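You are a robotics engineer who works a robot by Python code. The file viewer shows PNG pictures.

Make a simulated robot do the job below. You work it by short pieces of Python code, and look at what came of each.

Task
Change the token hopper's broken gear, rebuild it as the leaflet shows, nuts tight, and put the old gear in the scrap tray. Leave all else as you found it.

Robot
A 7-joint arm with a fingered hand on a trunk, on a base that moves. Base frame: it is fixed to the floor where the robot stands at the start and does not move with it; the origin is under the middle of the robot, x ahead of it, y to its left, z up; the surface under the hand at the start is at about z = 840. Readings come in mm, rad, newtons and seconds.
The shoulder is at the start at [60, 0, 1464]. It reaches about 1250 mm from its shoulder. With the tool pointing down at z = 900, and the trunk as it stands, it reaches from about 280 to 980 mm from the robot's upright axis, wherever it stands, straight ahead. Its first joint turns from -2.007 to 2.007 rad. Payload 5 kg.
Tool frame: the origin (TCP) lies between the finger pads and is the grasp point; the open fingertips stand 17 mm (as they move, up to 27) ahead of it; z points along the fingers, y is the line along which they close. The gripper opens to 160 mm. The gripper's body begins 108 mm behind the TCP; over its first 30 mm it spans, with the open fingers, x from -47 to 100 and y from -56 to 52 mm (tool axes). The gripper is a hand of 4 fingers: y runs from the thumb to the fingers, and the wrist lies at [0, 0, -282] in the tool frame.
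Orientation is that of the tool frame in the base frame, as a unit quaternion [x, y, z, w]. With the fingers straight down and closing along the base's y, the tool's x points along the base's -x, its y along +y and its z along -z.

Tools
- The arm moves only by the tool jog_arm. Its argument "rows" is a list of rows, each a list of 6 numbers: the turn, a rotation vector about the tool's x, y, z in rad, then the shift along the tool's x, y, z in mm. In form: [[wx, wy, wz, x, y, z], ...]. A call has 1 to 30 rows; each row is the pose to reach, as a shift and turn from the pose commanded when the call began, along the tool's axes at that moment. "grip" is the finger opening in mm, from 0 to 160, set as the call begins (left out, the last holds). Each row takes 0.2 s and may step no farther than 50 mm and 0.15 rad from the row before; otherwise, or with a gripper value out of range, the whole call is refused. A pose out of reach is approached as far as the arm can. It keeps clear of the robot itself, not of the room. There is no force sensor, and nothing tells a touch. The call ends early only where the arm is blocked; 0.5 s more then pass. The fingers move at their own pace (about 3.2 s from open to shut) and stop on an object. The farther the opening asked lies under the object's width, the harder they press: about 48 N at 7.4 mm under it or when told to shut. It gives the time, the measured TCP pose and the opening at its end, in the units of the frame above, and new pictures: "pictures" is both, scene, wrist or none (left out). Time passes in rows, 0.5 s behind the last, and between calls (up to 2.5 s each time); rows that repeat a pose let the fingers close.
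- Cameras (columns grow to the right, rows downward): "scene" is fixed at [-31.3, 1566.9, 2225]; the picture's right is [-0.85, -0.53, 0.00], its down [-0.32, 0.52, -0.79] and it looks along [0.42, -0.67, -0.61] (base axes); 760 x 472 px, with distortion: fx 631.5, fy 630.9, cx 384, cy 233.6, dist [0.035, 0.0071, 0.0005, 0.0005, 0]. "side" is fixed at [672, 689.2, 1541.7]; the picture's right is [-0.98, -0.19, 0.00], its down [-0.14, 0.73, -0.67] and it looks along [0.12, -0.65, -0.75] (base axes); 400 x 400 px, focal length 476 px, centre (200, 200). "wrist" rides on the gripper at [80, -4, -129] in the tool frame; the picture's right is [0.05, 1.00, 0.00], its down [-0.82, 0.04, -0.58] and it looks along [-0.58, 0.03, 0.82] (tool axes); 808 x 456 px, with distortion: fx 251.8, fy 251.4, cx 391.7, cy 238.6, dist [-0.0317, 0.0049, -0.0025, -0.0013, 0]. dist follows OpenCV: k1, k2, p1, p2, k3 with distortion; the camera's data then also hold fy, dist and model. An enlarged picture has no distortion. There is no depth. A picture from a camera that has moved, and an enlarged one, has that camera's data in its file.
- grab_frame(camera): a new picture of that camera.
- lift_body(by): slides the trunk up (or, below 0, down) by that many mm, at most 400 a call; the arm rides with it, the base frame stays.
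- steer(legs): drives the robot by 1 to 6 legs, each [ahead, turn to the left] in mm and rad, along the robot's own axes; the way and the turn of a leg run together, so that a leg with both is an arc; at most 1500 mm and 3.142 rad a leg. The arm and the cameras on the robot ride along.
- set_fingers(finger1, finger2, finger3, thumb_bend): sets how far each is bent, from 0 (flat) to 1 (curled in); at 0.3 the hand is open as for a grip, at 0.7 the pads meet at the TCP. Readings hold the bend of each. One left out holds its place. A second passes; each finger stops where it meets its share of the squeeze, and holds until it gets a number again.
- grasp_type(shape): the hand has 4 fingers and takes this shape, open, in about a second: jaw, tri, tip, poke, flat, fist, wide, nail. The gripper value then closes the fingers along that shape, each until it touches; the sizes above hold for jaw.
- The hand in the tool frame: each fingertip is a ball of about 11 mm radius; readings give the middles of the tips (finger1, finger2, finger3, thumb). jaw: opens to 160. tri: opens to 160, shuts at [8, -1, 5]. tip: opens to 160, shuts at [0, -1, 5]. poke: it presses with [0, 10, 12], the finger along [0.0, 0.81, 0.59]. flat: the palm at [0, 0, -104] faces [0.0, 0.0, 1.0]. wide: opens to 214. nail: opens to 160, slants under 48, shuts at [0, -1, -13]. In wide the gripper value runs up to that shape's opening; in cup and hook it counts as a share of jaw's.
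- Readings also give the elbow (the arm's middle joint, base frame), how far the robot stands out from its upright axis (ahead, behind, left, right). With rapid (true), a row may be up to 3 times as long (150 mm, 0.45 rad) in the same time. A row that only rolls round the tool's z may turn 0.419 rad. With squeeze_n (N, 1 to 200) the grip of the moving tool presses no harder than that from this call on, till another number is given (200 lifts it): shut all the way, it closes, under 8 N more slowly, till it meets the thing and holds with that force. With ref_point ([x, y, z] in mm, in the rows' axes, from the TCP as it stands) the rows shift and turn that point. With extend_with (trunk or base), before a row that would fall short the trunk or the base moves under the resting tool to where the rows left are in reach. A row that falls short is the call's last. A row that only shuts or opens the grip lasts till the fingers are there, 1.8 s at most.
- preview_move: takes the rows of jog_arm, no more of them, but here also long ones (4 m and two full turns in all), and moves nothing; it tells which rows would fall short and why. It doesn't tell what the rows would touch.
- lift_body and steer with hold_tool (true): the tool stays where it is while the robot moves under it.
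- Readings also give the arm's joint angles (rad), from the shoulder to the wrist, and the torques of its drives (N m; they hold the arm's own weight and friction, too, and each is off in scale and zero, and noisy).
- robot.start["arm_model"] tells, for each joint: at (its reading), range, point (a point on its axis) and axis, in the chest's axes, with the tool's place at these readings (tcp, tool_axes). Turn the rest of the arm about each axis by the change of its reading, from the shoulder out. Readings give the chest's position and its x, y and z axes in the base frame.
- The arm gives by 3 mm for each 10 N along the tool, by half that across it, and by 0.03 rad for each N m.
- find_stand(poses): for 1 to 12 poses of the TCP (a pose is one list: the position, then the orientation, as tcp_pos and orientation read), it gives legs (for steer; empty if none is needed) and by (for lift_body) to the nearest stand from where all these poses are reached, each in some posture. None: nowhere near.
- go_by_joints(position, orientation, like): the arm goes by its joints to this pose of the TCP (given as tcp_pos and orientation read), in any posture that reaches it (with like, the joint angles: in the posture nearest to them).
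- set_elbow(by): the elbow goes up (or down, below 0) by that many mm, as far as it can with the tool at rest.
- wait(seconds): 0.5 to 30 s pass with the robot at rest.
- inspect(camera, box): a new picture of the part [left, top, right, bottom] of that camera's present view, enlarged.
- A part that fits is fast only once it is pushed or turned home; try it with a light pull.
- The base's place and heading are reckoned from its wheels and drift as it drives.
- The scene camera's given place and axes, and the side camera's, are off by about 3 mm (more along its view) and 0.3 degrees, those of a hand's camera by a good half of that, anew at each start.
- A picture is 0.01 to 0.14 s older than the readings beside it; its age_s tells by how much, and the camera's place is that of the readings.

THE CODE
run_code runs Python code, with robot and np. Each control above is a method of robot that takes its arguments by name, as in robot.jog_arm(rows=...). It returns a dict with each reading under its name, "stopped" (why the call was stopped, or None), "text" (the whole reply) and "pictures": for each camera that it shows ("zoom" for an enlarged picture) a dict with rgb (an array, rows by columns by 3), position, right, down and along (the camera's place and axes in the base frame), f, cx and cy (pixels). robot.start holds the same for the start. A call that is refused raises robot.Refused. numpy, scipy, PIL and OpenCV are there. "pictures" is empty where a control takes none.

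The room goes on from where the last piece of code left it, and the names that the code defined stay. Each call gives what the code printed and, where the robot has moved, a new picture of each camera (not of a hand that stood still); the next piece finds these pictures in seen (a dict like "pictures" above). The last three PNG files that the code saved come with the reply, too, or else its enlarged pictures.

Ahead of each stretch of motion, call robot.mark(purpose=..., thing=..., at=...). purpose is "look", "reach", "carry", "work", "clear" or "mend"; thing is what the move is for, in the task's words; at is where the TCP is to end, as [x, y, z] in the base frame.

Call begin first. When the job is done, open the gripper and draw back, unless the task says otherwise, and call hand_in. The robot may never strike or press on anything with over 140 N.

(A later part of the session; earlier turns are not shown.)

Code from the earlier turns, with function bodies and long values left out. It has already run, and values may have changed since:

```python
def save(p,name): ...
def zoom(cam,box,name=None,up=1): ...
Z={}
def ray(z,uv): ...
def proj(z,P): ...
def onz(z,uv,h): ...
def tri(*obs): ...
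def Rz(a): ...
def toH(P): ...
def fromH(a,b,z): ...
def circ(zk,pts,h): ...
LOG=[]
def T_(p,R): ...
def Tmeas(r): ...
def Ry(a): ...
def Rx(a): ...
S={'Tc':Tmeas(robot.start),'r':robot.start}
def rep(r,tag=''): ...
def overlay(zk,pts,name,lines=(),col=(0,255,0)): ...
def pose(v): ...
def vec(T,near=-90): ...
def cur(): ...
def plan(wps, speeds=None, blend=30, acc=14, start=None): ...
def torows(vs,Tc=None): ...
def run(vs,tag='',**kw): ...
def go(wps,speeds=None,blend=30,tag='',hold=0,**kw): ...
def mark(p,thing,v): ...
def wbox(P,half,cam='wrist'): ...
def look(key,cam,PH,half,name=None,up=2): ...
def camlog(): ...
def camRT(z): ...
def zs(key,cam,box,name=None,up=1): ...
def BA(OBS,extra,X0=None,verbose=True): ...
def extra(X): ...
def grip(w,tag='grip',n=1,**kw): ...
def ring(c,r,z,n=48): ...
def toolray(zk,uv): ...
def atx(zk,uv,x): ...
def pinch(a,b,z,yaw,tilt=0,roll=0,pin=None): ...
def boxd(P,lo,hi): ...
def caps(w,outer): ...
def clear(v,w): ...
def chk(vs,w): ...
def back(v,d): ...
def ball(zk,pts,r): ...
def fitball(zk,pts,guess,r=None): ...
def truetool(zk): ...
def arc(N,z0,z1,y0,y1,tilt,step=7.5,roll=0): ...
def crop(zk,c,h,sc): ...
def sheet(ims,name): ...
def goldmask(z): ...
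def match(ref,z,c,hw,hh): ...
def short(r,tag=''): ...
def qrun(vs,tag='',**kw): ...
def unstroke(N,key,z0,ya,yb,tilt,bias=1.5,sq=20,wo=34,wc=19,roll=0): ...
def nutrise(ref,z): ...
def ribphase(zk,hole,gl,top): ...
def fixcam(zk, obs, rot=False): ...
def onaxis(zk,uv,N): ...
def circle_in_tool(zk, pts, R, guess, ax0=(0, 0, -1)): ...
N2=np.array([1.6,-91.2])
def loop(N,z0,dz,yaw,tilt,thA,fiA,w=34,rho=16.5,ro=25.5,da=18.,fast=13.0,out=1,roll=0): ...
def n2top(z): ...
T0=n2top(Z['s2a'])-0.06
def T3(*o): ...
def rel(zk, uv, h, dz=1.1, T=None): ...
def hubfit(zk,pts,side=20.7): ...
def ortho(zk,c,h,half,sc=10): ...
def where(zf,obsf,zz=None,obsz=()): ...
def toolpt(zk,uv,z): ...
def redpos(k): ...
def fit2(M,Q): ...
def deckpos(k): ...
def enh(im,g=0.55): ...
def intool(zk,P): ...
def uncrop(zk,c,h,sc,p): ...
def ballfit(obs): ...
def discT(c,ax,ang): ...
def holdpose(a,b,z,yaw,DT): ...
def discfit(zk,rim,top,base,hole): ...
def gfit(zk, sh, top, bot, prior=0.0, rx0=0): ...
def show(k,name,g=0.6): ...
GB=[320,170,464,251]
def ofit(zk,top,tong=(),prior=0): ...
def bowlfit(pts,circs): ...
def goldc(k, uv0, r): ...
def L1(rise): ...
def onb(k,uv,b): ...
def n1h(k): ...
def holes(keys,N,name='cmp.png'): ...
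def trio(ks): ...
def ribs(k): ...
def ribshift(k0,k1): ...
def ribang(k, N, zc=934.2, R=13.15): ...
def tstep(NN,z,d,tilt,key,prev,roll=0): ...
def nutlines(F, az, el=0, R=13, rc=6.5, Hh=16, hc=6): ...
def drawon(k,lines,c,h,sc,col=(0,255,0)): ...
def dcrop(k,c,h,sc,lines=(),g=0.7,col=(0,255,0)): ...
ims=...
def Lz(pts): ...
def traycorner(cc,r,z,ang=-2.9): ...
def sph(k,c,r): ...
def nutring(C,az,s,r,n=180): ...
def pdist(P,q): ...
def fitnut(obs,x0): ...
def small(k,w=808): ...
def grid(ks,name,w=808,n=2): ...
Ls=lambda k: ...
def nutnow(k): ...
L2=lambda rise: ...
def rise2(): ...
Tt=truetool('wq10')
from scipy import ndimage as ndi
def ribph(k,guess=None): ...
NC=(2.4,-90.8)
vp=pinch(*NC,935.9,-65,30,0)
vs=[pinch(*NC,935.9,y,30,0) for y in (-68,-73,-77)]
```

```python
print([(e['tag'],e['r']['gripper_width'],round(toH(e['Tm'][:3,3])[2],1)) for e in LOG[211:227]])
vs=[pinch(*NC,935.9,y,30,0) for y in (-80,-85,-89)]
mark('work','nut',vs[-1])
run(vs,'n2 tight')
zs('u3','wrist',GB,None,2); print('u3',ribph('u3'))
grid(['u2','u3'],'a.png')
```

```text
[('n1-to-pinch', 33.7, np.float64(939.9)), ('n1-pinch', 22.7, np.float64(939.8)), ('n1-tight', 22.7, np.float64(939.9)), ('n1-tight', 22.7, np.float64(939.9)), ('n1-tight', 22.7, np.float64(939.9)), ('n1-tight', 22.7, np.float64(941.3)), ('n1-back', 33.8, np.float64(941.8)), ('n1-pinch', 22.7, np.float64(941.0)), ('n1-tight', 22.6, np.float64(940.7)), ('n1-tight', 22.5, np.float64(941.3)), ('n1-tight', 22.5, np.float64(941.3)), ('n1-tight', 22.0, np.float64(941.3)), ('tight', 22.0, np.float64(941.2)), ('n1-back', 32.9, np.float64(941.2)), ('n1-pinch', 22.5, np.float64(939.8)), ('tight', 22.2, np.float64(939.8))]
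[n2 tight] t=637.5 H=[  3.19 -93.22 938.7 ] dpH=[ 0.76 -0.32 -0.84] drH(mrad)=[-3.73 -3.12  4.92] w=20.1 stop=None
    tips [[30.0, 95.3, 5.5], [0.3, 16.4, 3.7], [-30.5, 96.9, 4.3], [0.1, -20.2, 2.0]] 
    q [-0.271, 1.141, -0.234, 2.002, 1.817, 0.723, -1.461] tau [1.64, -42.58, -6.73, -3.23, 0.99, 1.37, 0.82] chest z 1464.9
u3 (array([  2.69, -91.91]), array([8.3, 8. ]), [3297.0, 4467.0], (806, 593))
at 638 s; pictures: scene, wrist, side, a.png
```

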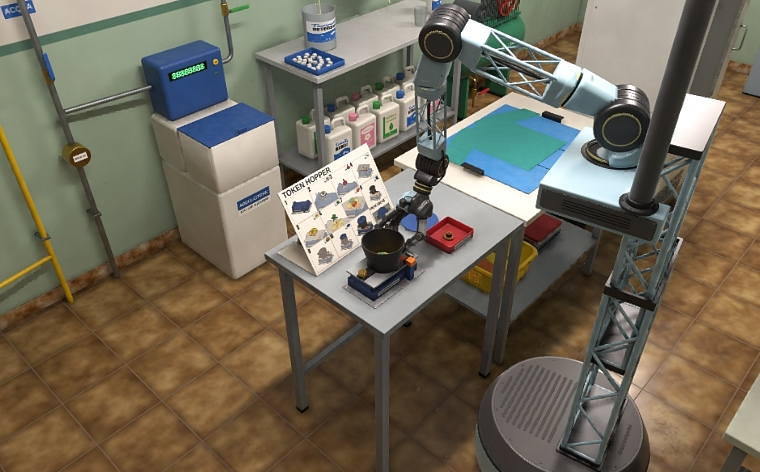

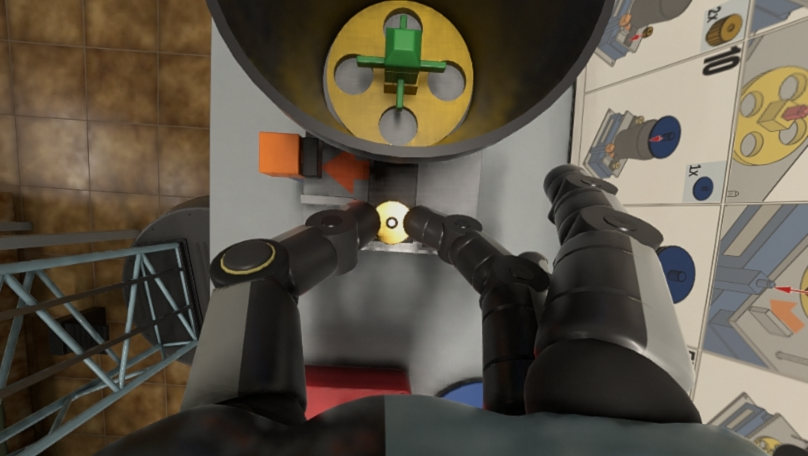

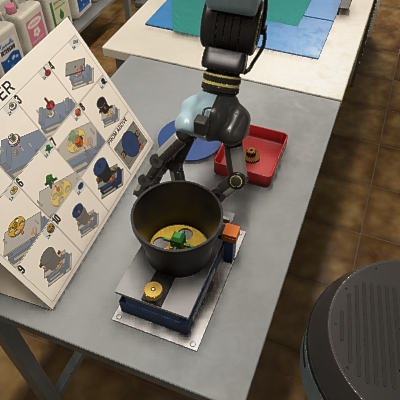

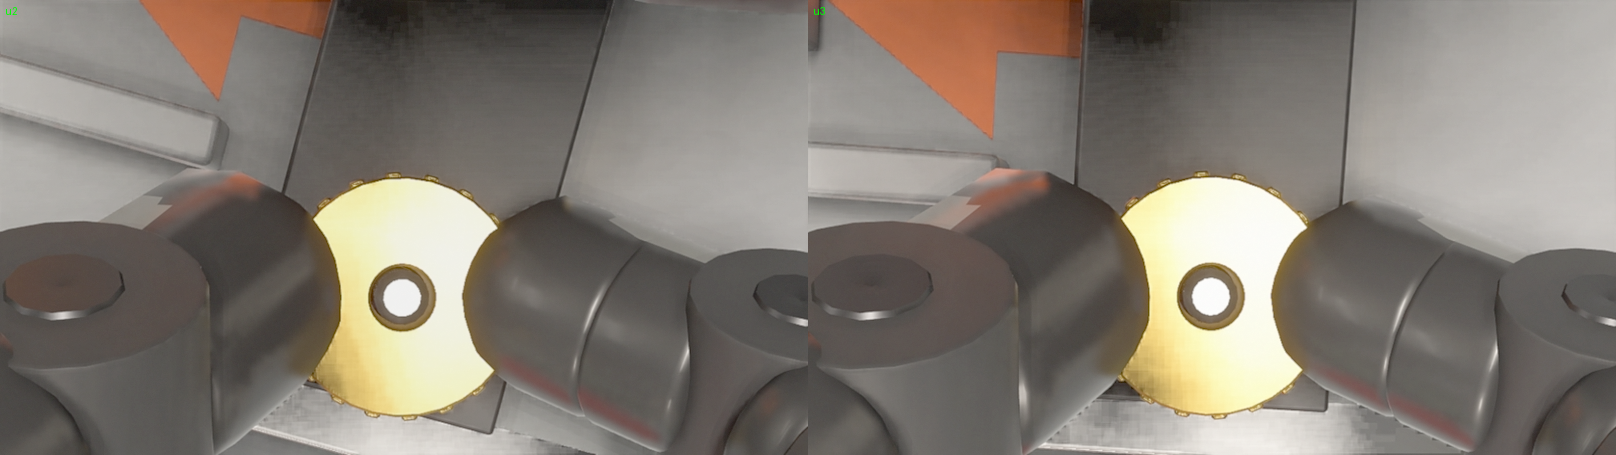

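```python
NC=(2.0,-91.0)
def stroke2(k,z=935.6,full=True):
    vs=[pinch(*NC,936.3,y,30,0) for y in (-89,-87,-80,-72,-66)]+[pinch(*NC,z,-65,30,0)]
    mark('work','nut',vs[-1])
    qrun(vs,'back',grip=33)
    vp=vs[-1]
    print(qrun([vp]*3,'pinch',grip=0,squeeze_n=48))
    zs(k+'a','wrist',GB,None,2); print(k+'a',ribph(k+'a'))
    print(qrun([pinch(*NC,z,y,30,0) for y in (-68,-73,-77)],'t'))
    zs(k+'b','wrist',GB,None,2); print(k+'b',ribph(k+'b'))
stroke2('u4')
grid(['u4a','u4b'],'a.png')
```

```text
dp=[ 0.    0.74 -0.54] drz=2 w=20.6 tau7=0.8
u4a (array([  2.98, -91.26]), array([6.5, 6.2]), [3400.0, 3992.0], (802, 589))
dp=[0.92 0.37 0.06] drz=3 w=20.3 tau7=0.88
u4b (array([  2.36, -91.61]), array([13. , 12.6]), [3544.0, 4201.0], (806, 590))
at 643 s; pictures: scene, wrist, side, a.png
```

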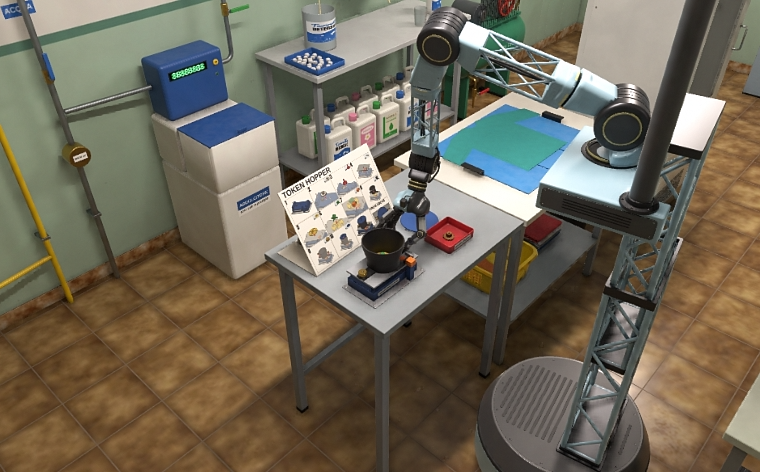

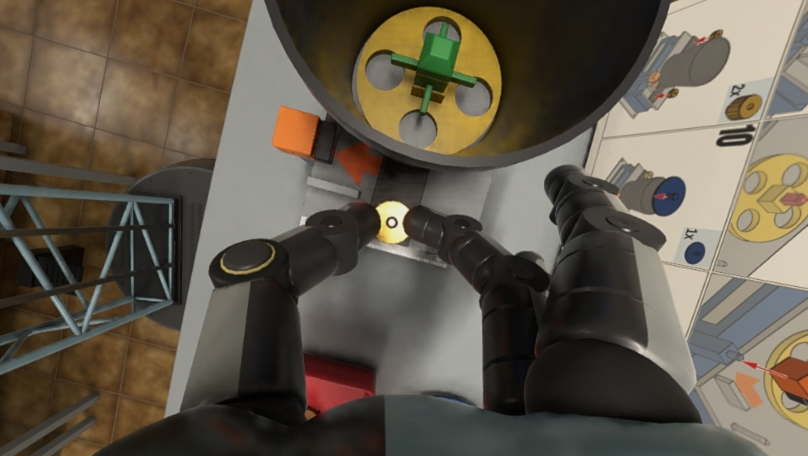

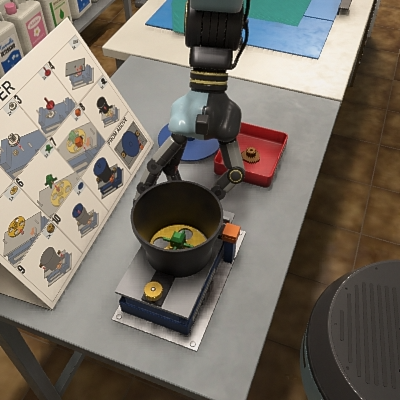

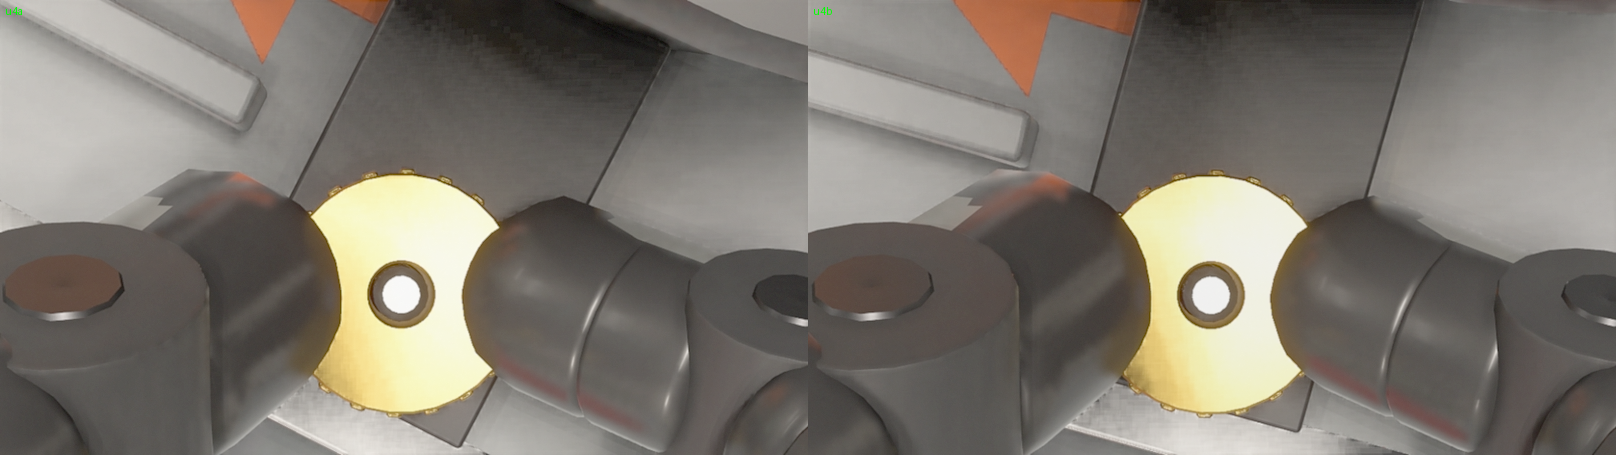

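```python
def ph(k): 
    o=ribph(k); return float(np.degrees(np.angle(np.exp(1j*np.radians(o[1]*20)).sum()))/20%18)
def turn(k,k0,ys,z=935.6):
    vs=[pinch(*NC,z,y,30,0) for y in ys]; y0=cur()[3]
    mark('work','nut',vs[-1])
    s=qrun(vs,'t'); zs(k,'wrist',GB,None,2)
    d=(ph(k0)-ph(k)+3)%18-3
    print(k,s,'hand',round(y0-ys[-1],1),'nut',round(d,1)); return d
d=turn('u4c','u4b',(-80,-85,-89)); last=['u4b','u4c']
if d>8:
    stroke2('u5'); d=(ph('u5a')-ph('u5b')+3)%18-3; print('nut',round(d,1)); last=['u5a','u5b']
    if d>8:
        d=turn('u5c','u5b',(-80,-85,-89)); last=['u5b','u5c']
grid(last,'a.png')
```

```text
u4c dp=[0.87 0.33 0.26] drz=1 w=20.3 tau7=0.92 hand 12.0 nut 11.4
dp=[0.23 0.07 0.66] drz=-6 w=20.4 tau7=0.67
u5a (array([  1.67, -91.28]), array([2.7, 2.2]), [3726.0, 4431.0], (805, 572))
dp=[-0.46 -0.4  -0.14] drz=5 w=20.5 tau7=0.88
u5b (array([  1.64, -92.24]), array([1.6, 1.3]), [3252.0, 4222.0], (817, 590))
nut 1.0
at 650 s; pictures: scene, wrist, side, a.png
```

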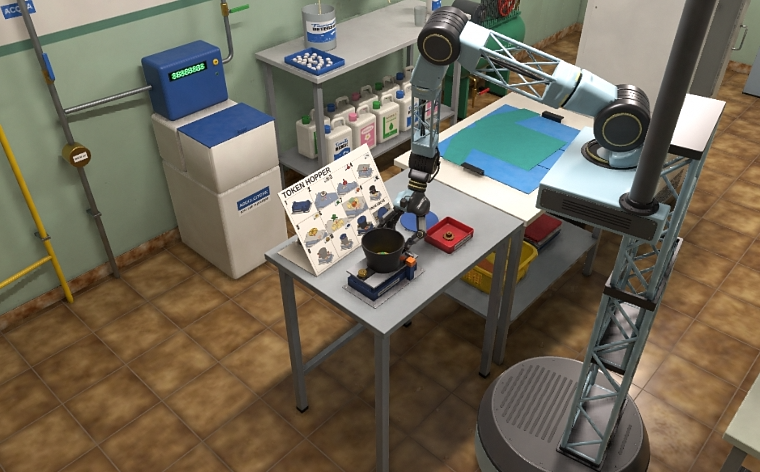

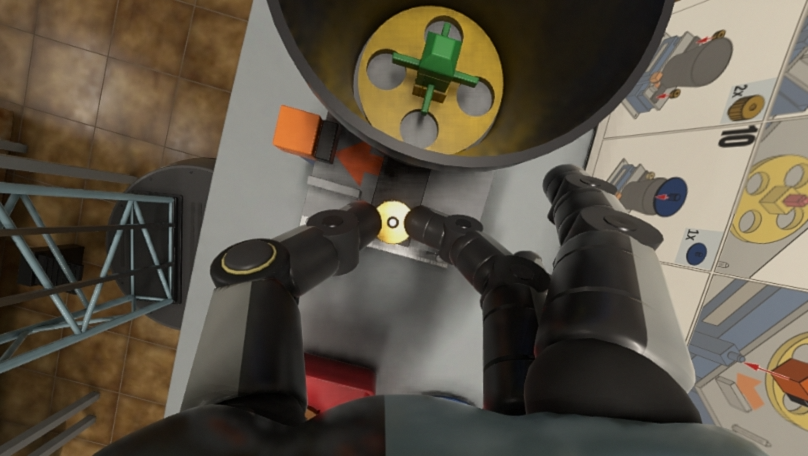

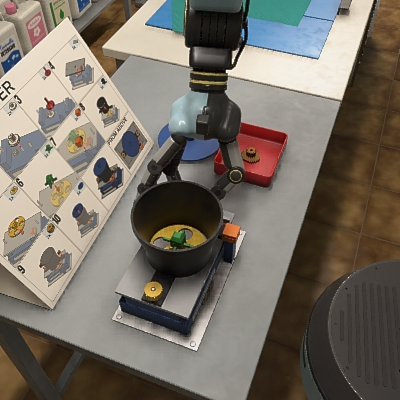

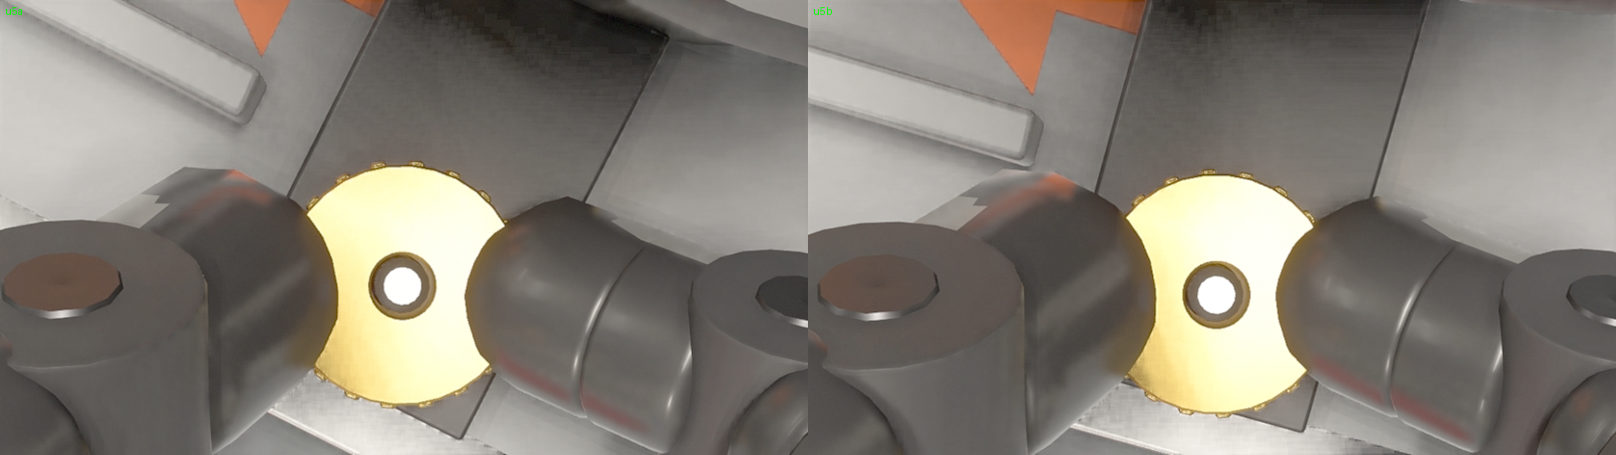

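```python
d=turn('u5c','u5b',(-80,-85,-88))
print(ribph('u4c'),ribph('u5c'))
grid(['u5b','u5c'],'a.png')
```

```text
u5c dp=[-0.35 -0.4   0.16] drz=8 w=19.8 tau7=0.93 hand 11.0 nut 7.2
(array([  2.98, -91.84]), array([1.6, 1.3]), [3144.0, 4158.0], (808, 590)) (array([  1.07, -93.06]), array([12.3, 12.1]), [3007.0, 4483.0], (817, 590))
at 651 s; pictures: scene, wrist, side, a.png
```

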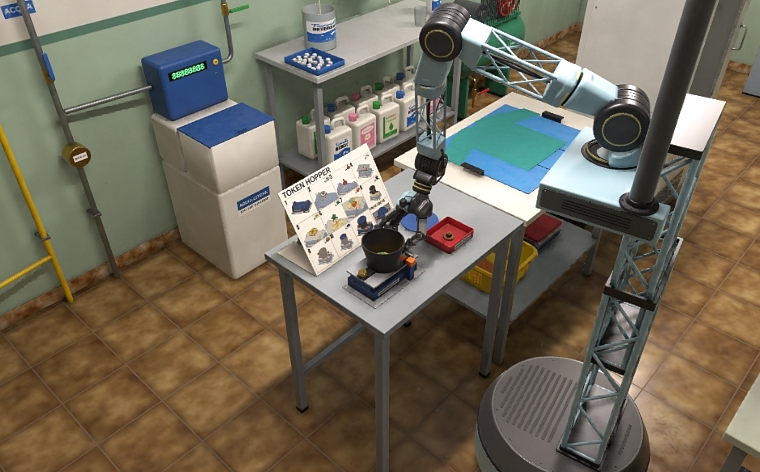

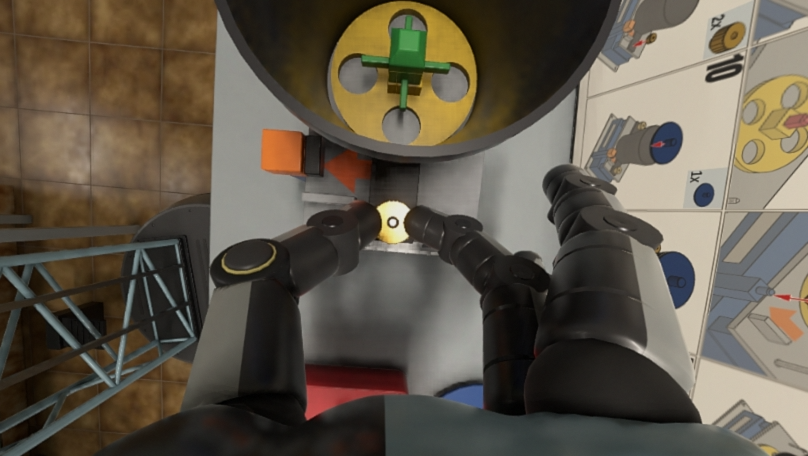

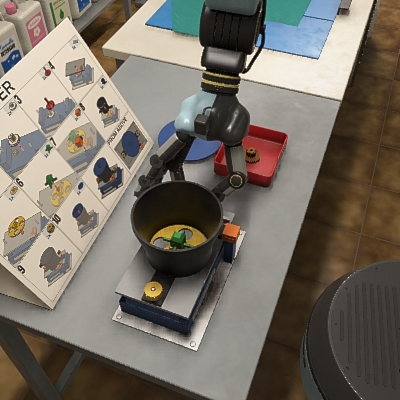

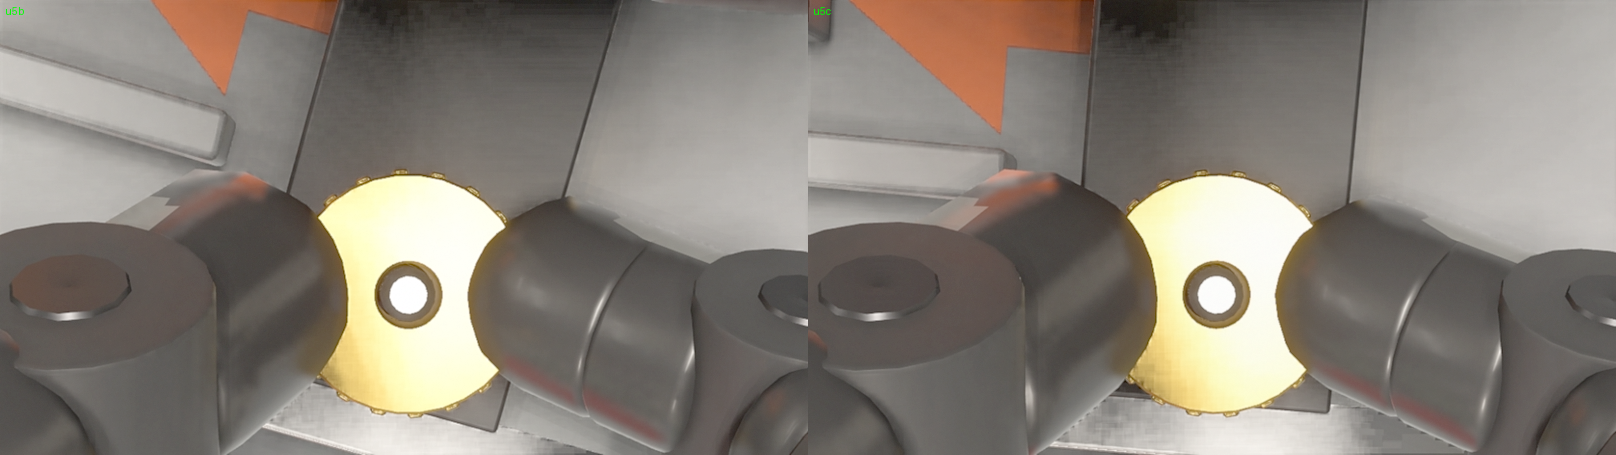

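```python
for i,e in enumerate(LOG[:22]):
    print(i,e['tag'],np.round(vec(e['Tc'],0),1).tolist(),np.round(toH(e['Tm'][:3,3]),1).tolist(),e['r']['gripper_width'],e['r'].get('shape'))
look('sl1','side',(114,-319,870),50,None,2); look('cl1','scene',(114,-319,870),30,None,2)
sheet([dcrop('sl1',(400,400),400,1),dcrop('cl1',(760,472),400,1)],'a.png')
print([k for k in Z if 'lid' in k])
show('clid','b.png')
```

```text
0 steer [31.7, -501.3, 1085.9, 10.6, 0.0, 0.0] [31.7, -501.3, 1085.9] 160.0 jaw
1 tip [31.7, -501.3, 1085.9, 10.6, 0.0, 0.0] [31.9, -501.2, 1085.7] 160.0 tip
2 above knob [0.5, -0.8, 1070.0, -90.0, 0.0, 0.0] [0.0, -0.2, 1067.2] 50.2 tip
3 at knob [2.5, 0.3, 1032.0, -90.0, 0.0, 0.0] [3.4, -1.1, 1030.5] 42.4 tip
4 grip [2.5, 0.3, 1032.0, -90.0, 0.0, 0.0] [3.1, -1.4, 1028.8] 21.1 tip
5 lid up [2.5, 0.3, 1062.0, -90.0, 0.0, 0.0] [2.9, -0.2, 1060.7] 21.1 tip
6 lid down [113.0, -320.0, 881.0, -125.0, 0.0, 0.0] [114.1, -320.3, 879.8] 21.1 tip
7 lid on table [113.0, -320.0, 877.5, -125.0, 0.0, 0.0] [113.9, -320.4, 879.4] 21.1 tip
8 release [113.0, -320.0, 877.5, -125.0, 0.0, 0.0] [113.3, -320.3, 877.3] 34.2 tip
9 pre nut1 [8.1, 107.4, 964.7, -110.0, -30.0, 0.0] [9.3, 107.2, 964.1] 42.2 tip
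10 at nut1 [2.3, 94.9, 940.1, -110.0, -30.0, 0.0] [3.6, 95.3, 941.0] 33.6 tip
11 pinch [2.3, 94.9, 940.1, -110.0, -30.0, 0.0] [1.9, 94.9, 941.5] 21.7 tip
12 stroke1 [0.1, 94.4, 940.6, -44.0, -30.0, 0.0] [0.5, 94.7, 940.6] 21.6 tip
13 back [2.4, 94.8, 940.1, -112.0, -30.0, 0.0] [2.7, 93.8, 941.0] 36.3 tip
14 turn [0.1, 94.3, 941.6, -43.0, -30.0, 0.0] [1.1, 94.8, 941.4] 24.3 tip
15 back [2.4, 94.8, 940.3, -112.0, -30.0, 0.0] [3.6, 95.4, 939.7] 34.0 tip
16 turn [0.1, 94.3, 941.8, -43.0, -30.0, 0.0] [2.2, 94.7, 941.0] 21.8 tip
17 back [2.4, 94.8, 940.5, -112.0, -30.0, 0.0] [1.7, 95.6, 939.6] 34.8 tip
18 turn [0.1, 94.3, 942.5, -43.0, -30.0, 0.0] [-0.0, 94.5, 941.0] 22.2 tip
19 back [2.4, 94.8, 940.7, -112.0, -30.0, 0.0] [2.8, 94.9, 941.6] 34.6 tip
20 turn [0.1, 94.3, 942.7, -43.0, -30.0, 0.0] [-0.1, 94.4, 943.4] 21.8 tip
21 back [2.4, 94.8, 940.9, -112.0, -30.0, 0.0] [2.8, 95.9, 940.7] 34.8 tip
['clid']
at 651 s; pictures: a.png, b.png
```

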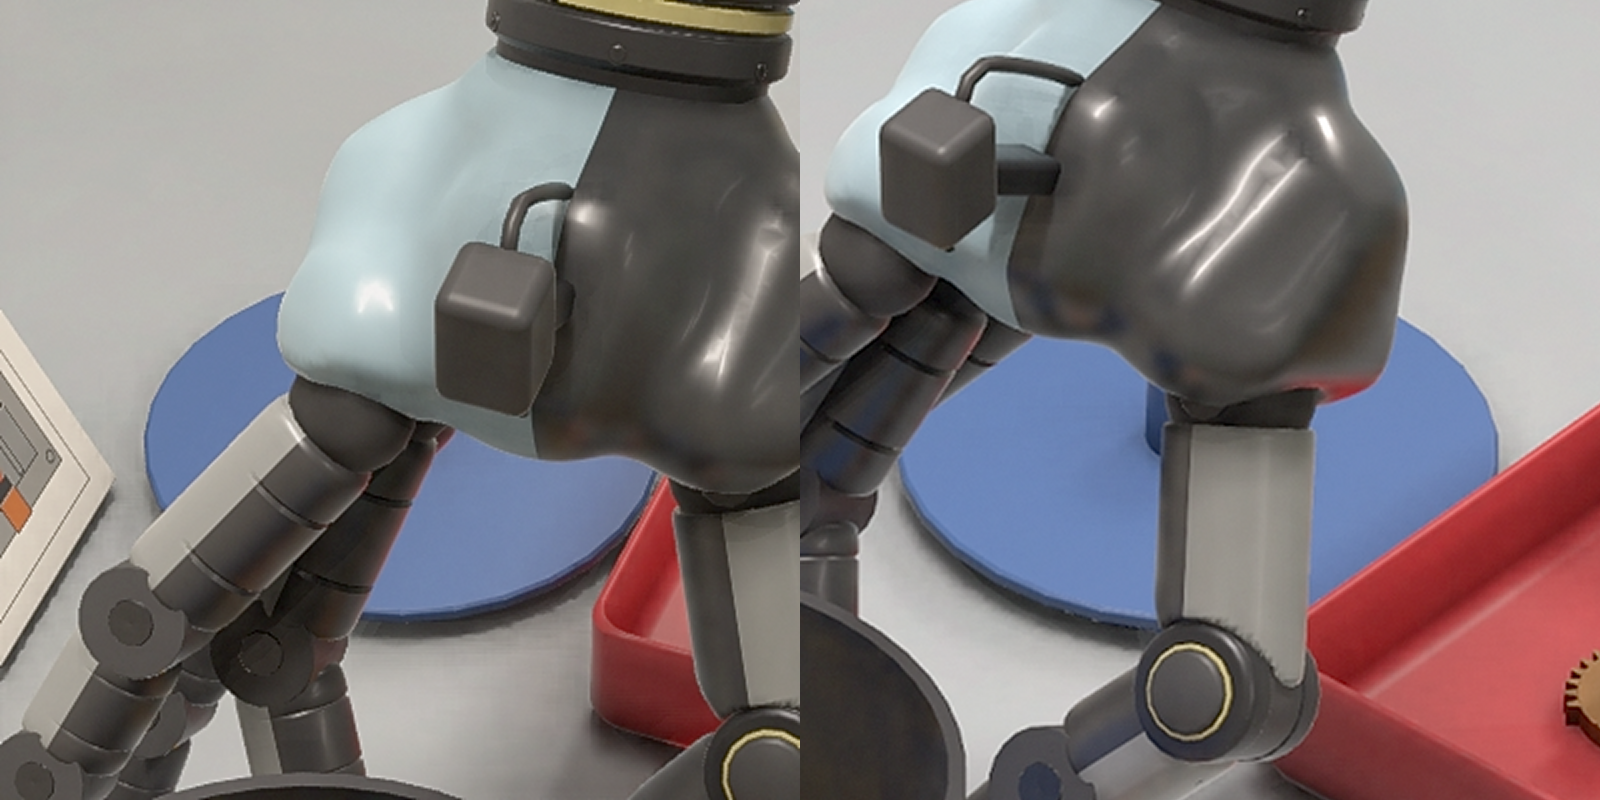

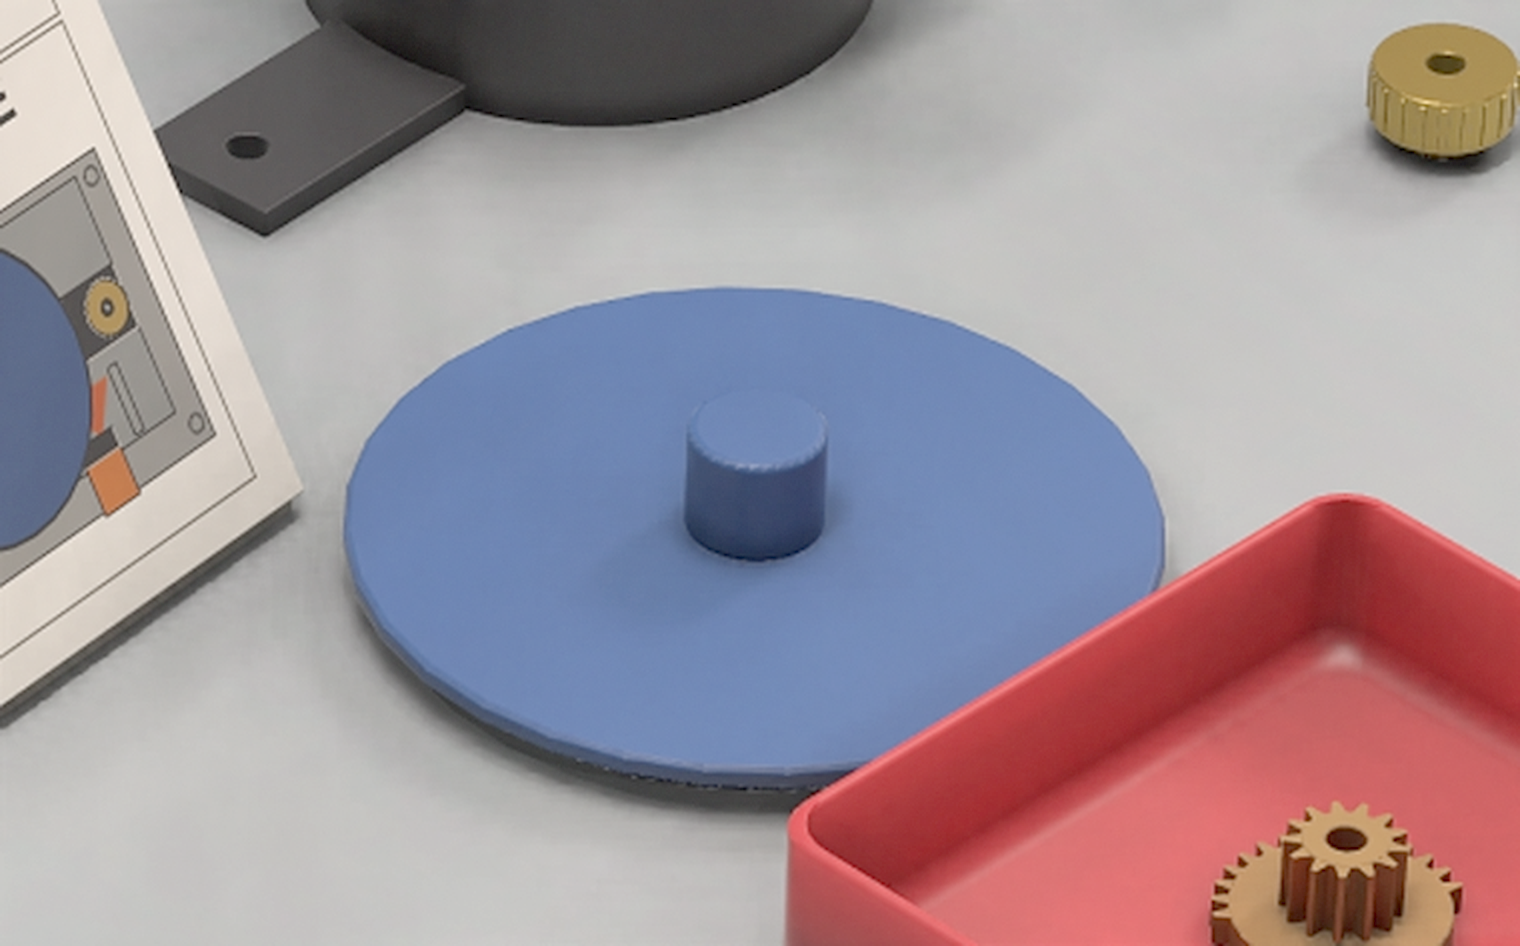

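```python
KN=toH(onz(Z['clid'],(757,431),881)); print(KN)
v0=cur()
va=v0+np.array([0,0,0.8,0,0,0]); vb=v0+np.array([0,-3,4,0,0,0])
vh=np.array([112.8,-319.8,897,-125,0,0])
rest=plan([np.array([4,-130,958,-90,26,0]),np.array([75,-265,950,-115,7,0]),np.array([110,-316,925,-124,1,0]),vh],[30,45,35,18],25,start=vb)
vs=[va,vb]+list(rest); chk(vs,36); print(np.round(vs,1))
cl=np.array([clear(v,36) for v in vs[2:]])
if cl.min()>2:
    mark('reach','lid',vh)
    run(vs,'to lid',grip=36,squeeze_n=48)
    print('rise',rise2())
    zs('wl1','wrist',[320,150,464,231],None,2); show('wl1','a.png')
    look('sl2','side',(114,-319,880),25,None,2); look('cl2','scene',(114,-319,880),16,None,2)
    sheet([dcrop('sl2',(400,400),400,1),dcrop('cl2',(760,472),400,1)],'b.png')
```

```text
[ 112.43 -315.78  881.  ]
12 rows; clearance bowl,deck,orange,rib,leaflet,table,boxes [28.9  6.1 24.8  1.6 25.2 29.  13.2] [ 0  0  0  0  7 11  0]
[[   2.1  -93.1  940.   -88.    30.    -0. ]
 [   2.1  -96.1  943.2  -88.    30.    -0. ]
 [   2.6 -106.2  947.6  -88.6   28.8   -0. ]
 [   5.9 -129.4  955.7  -90.5   26.    -0. ]
 [  20.2 -160.7  956.2  -95.7   21.7    0. ]
 [  37.8 -194.3  954.2 -101.9   17.     0. ]
 [  55.5 -227.9  952.2 -108.1   12.2    0. ]
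 [  73.3 -260.8  949.  -114.2    7.7    0. ]
 [  91.9 -289.6  937.9 -119.3    4.1    0. ]
 [ 107.3 -312.   923.5 -123.3    1.4    0. ]
 [ 111.9 -318.6  905.9 -124.7    0.3    0. ]
 [ 112.8 -319.8  897.  -125.     0.     0. ]]
[to lid] t=655.1 H=[ 113.9  -320.79  898.6 ] dpH=[ 1.1  -0.99  1.6 ] drH(mrad)=[ 1.19  5.53 -5.69] w=36.4 stop=None
    tips [[29.4, 125.0, -15.1], [-0.4, 28.5, 6.2], [-30.2, 124.0, -15.4], [-0.3, -31.9, 3.7]] 
    q [-0.298, 1.279, -0.527, 1.758, 1.307, 0.525, -0.335] tau [1.92, -41.96, -12.84, -3.96, 0.38, -0.22, 0.8] chest z 1465.3
rise -0.07230701586674648
at 655 s; pictures: scene, wrist, side, a.png, b.png
```

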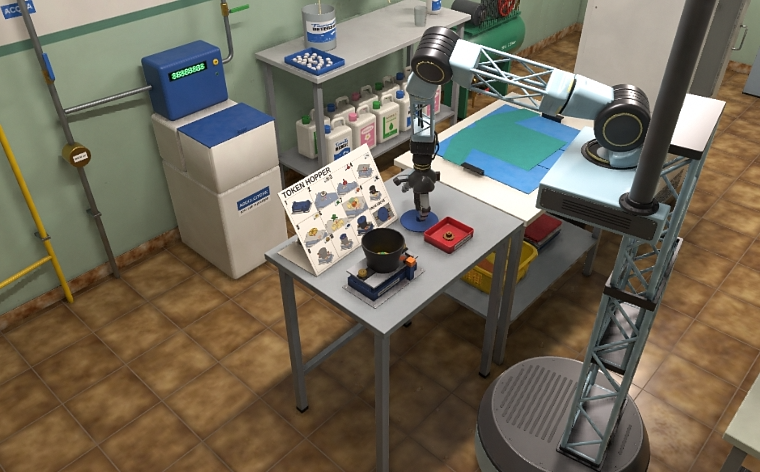

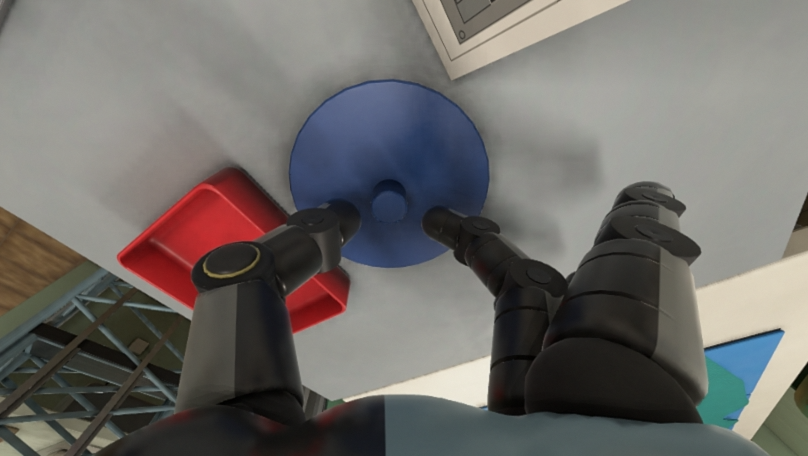

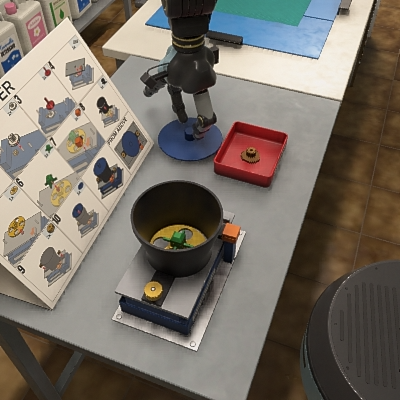

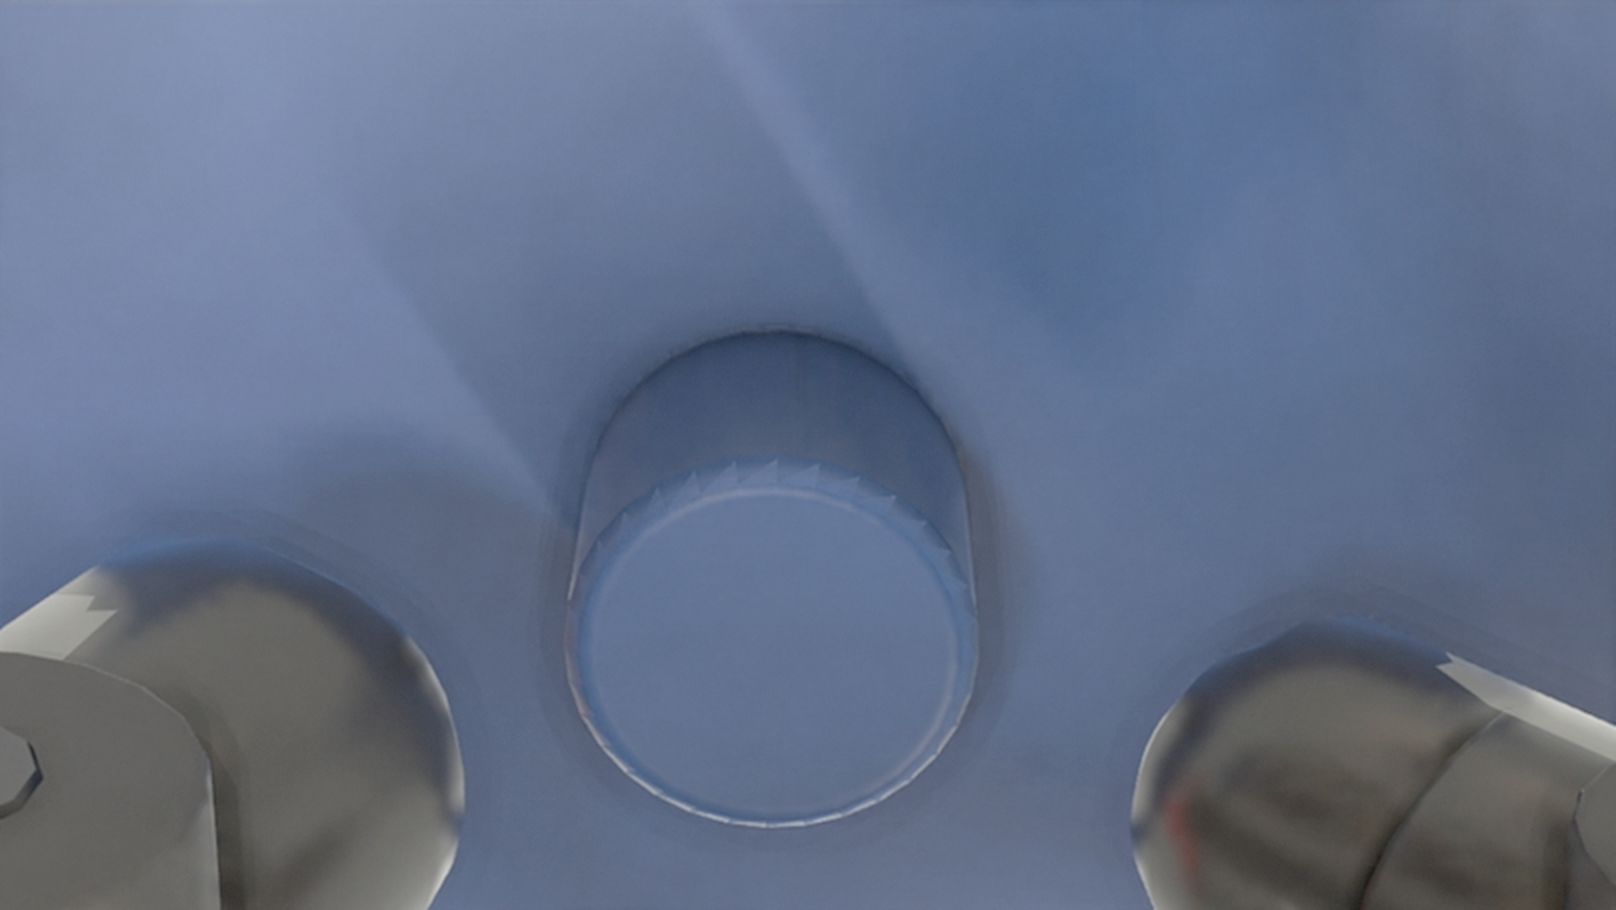

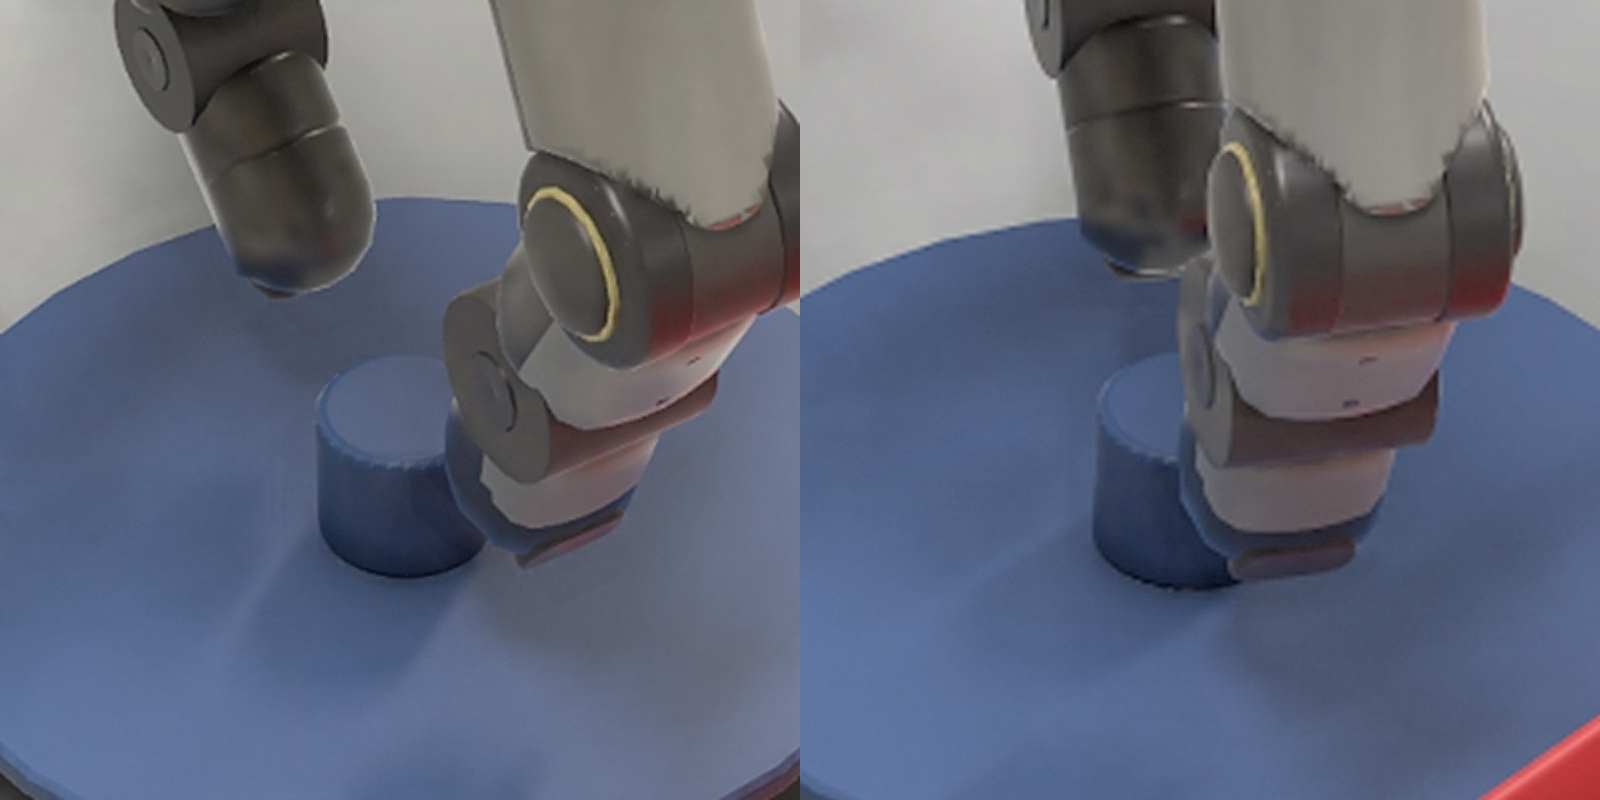

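```python
print([round(rise2(),2) for _ in range(4)])
c=n2top.__code__; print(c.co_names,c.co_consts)
print([k for k in Z if k.startswith('s2') or k.startswith('n2') or k.startswith('c2')])
Tt=truetool('wl1'); Ti=np.linalg.inv(Tt)
P,e=T3(('wl1',(771,656)),('sl2',(402,411))); print(P,e)
for h in (879,880,881): 
    Pk=onz(Z['wl1'],(771,656),h); print(h,np.round(toH(Pk),1),np.round((Ti@np.r_[Pk,1])[:3],1))
print(toH(Tt[:3,3]))
zs('wl1b','wrist',[270,70,510,280],None,2); show('wl1b','a.png')
```

```text
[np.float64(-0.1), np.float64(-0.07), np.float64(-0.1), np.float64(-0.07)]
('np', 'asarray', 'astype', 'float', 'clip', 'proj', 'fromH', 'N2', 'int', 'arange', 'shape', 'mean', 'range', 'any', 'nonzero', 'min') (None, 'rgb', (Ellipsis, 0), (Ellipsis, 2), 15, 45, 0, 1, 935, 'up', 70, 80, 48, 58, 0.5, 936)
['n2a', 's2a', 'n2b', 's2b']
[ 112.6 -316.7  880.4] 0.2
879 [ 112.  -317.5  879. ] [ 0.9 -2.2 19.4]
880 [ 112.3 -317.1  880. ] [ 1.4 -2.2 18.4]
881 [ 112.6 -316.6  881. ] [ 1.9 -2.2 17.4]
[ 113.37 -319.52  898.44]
at 655 s; pictures: a.png
```

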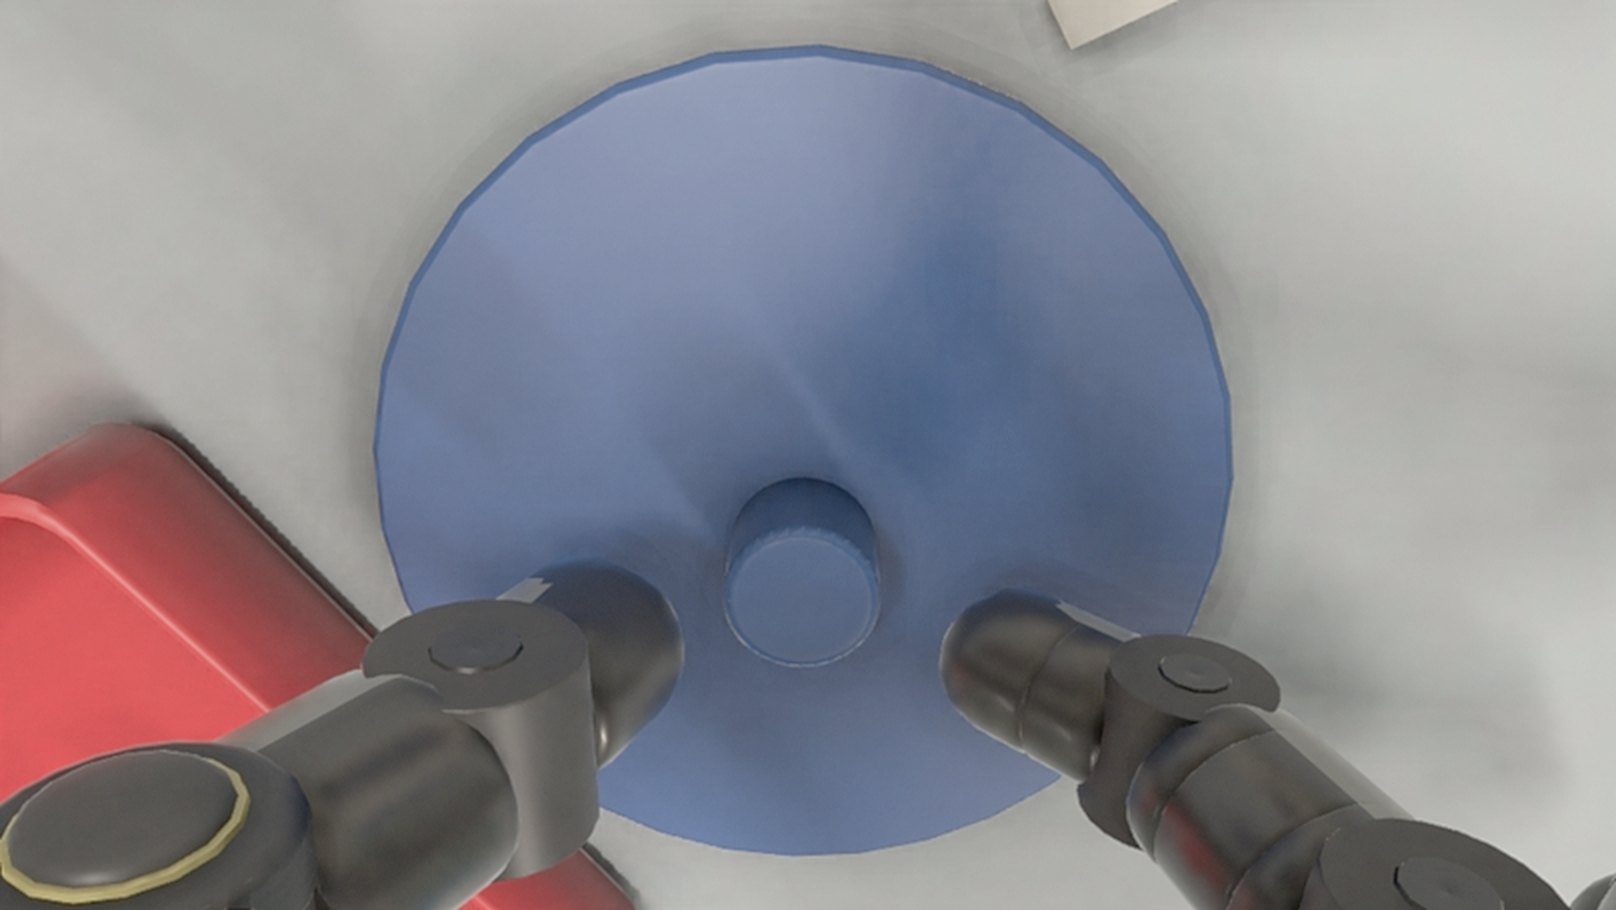

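```python
for k in ('s2a','s2b'): print(k,Z[k]['cam'],Z[k]['up'],Z[k]['f'],n2top(k)-T0, proj(k,fromH(N2[0]-6,N2[1]-11,934)))
ims=[dcrop(k,proj(k,fromH(N2[0]-6,N2[1]-11,932)),60*Z[k]['up'],400/(60*Z[k]['up'])) for k in ('s2a','s2b')]
sheet(ims,'a.png')
look('sb9','side',(0,0,950),60,None,2); look('cb9','scene',(0,0,930),40,None,2)
show('sb9','b.png'); show('cb9','c.png')
```

```text
Traceback (most recent call last):
  File "code234", line 1, in <module>
    for k in ('s2a','s2b'): print(k,Z[k]['cam'],Z[k]['up'],Z[k]['f'],n2top(k)-T0, proj(k,fromH(N2[0]-6,N2[1]-11,934)))
                                                                     ~~~~~^^^
  File "code41", line 3, in n2top
    a=np.asarray(z['rgb']).astype(float); g=np.clip((a[...,0]-a[...,2]-15)/45,0,1)
                 ~^^^^^^^
TypeError: string indices must be integers, not 'str'
at 655 s; pictures: none, as the robot has not moved
```

```python
for k in ('s2a','s2b'): print(k,Z[k].get('cam'),Z[k]['up'],Z[k]['f'],Z[k].get('st'),n2top(Z[k])-T0, proj(k,fromH(N2[0]-6,N2[1]-11,934)))
ims=[dcrop(k,proj(k,fromH(N2[0]-6,N2[1]-11,932)),70*Z[k]['up'],400/(70*Z[k]['up'])) for k in ('s2a','s2b')]
sheet(ims,'a.png')
look('sb9','side',(0,0,950),60,None,2); look('cb9','scene',(0,0,930),40,None,2)
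show('sb9','b.png'); show('cb9','c.png')
```

```text
s2a scene 2 9988.3 165 0.0600000000000005 [873.09 454.86]
s2b scene 2 9988.3 368 -0.07230701586674648 [873.09 454.86]
at 655 s; pictures: a.png, b.png, c.png
```

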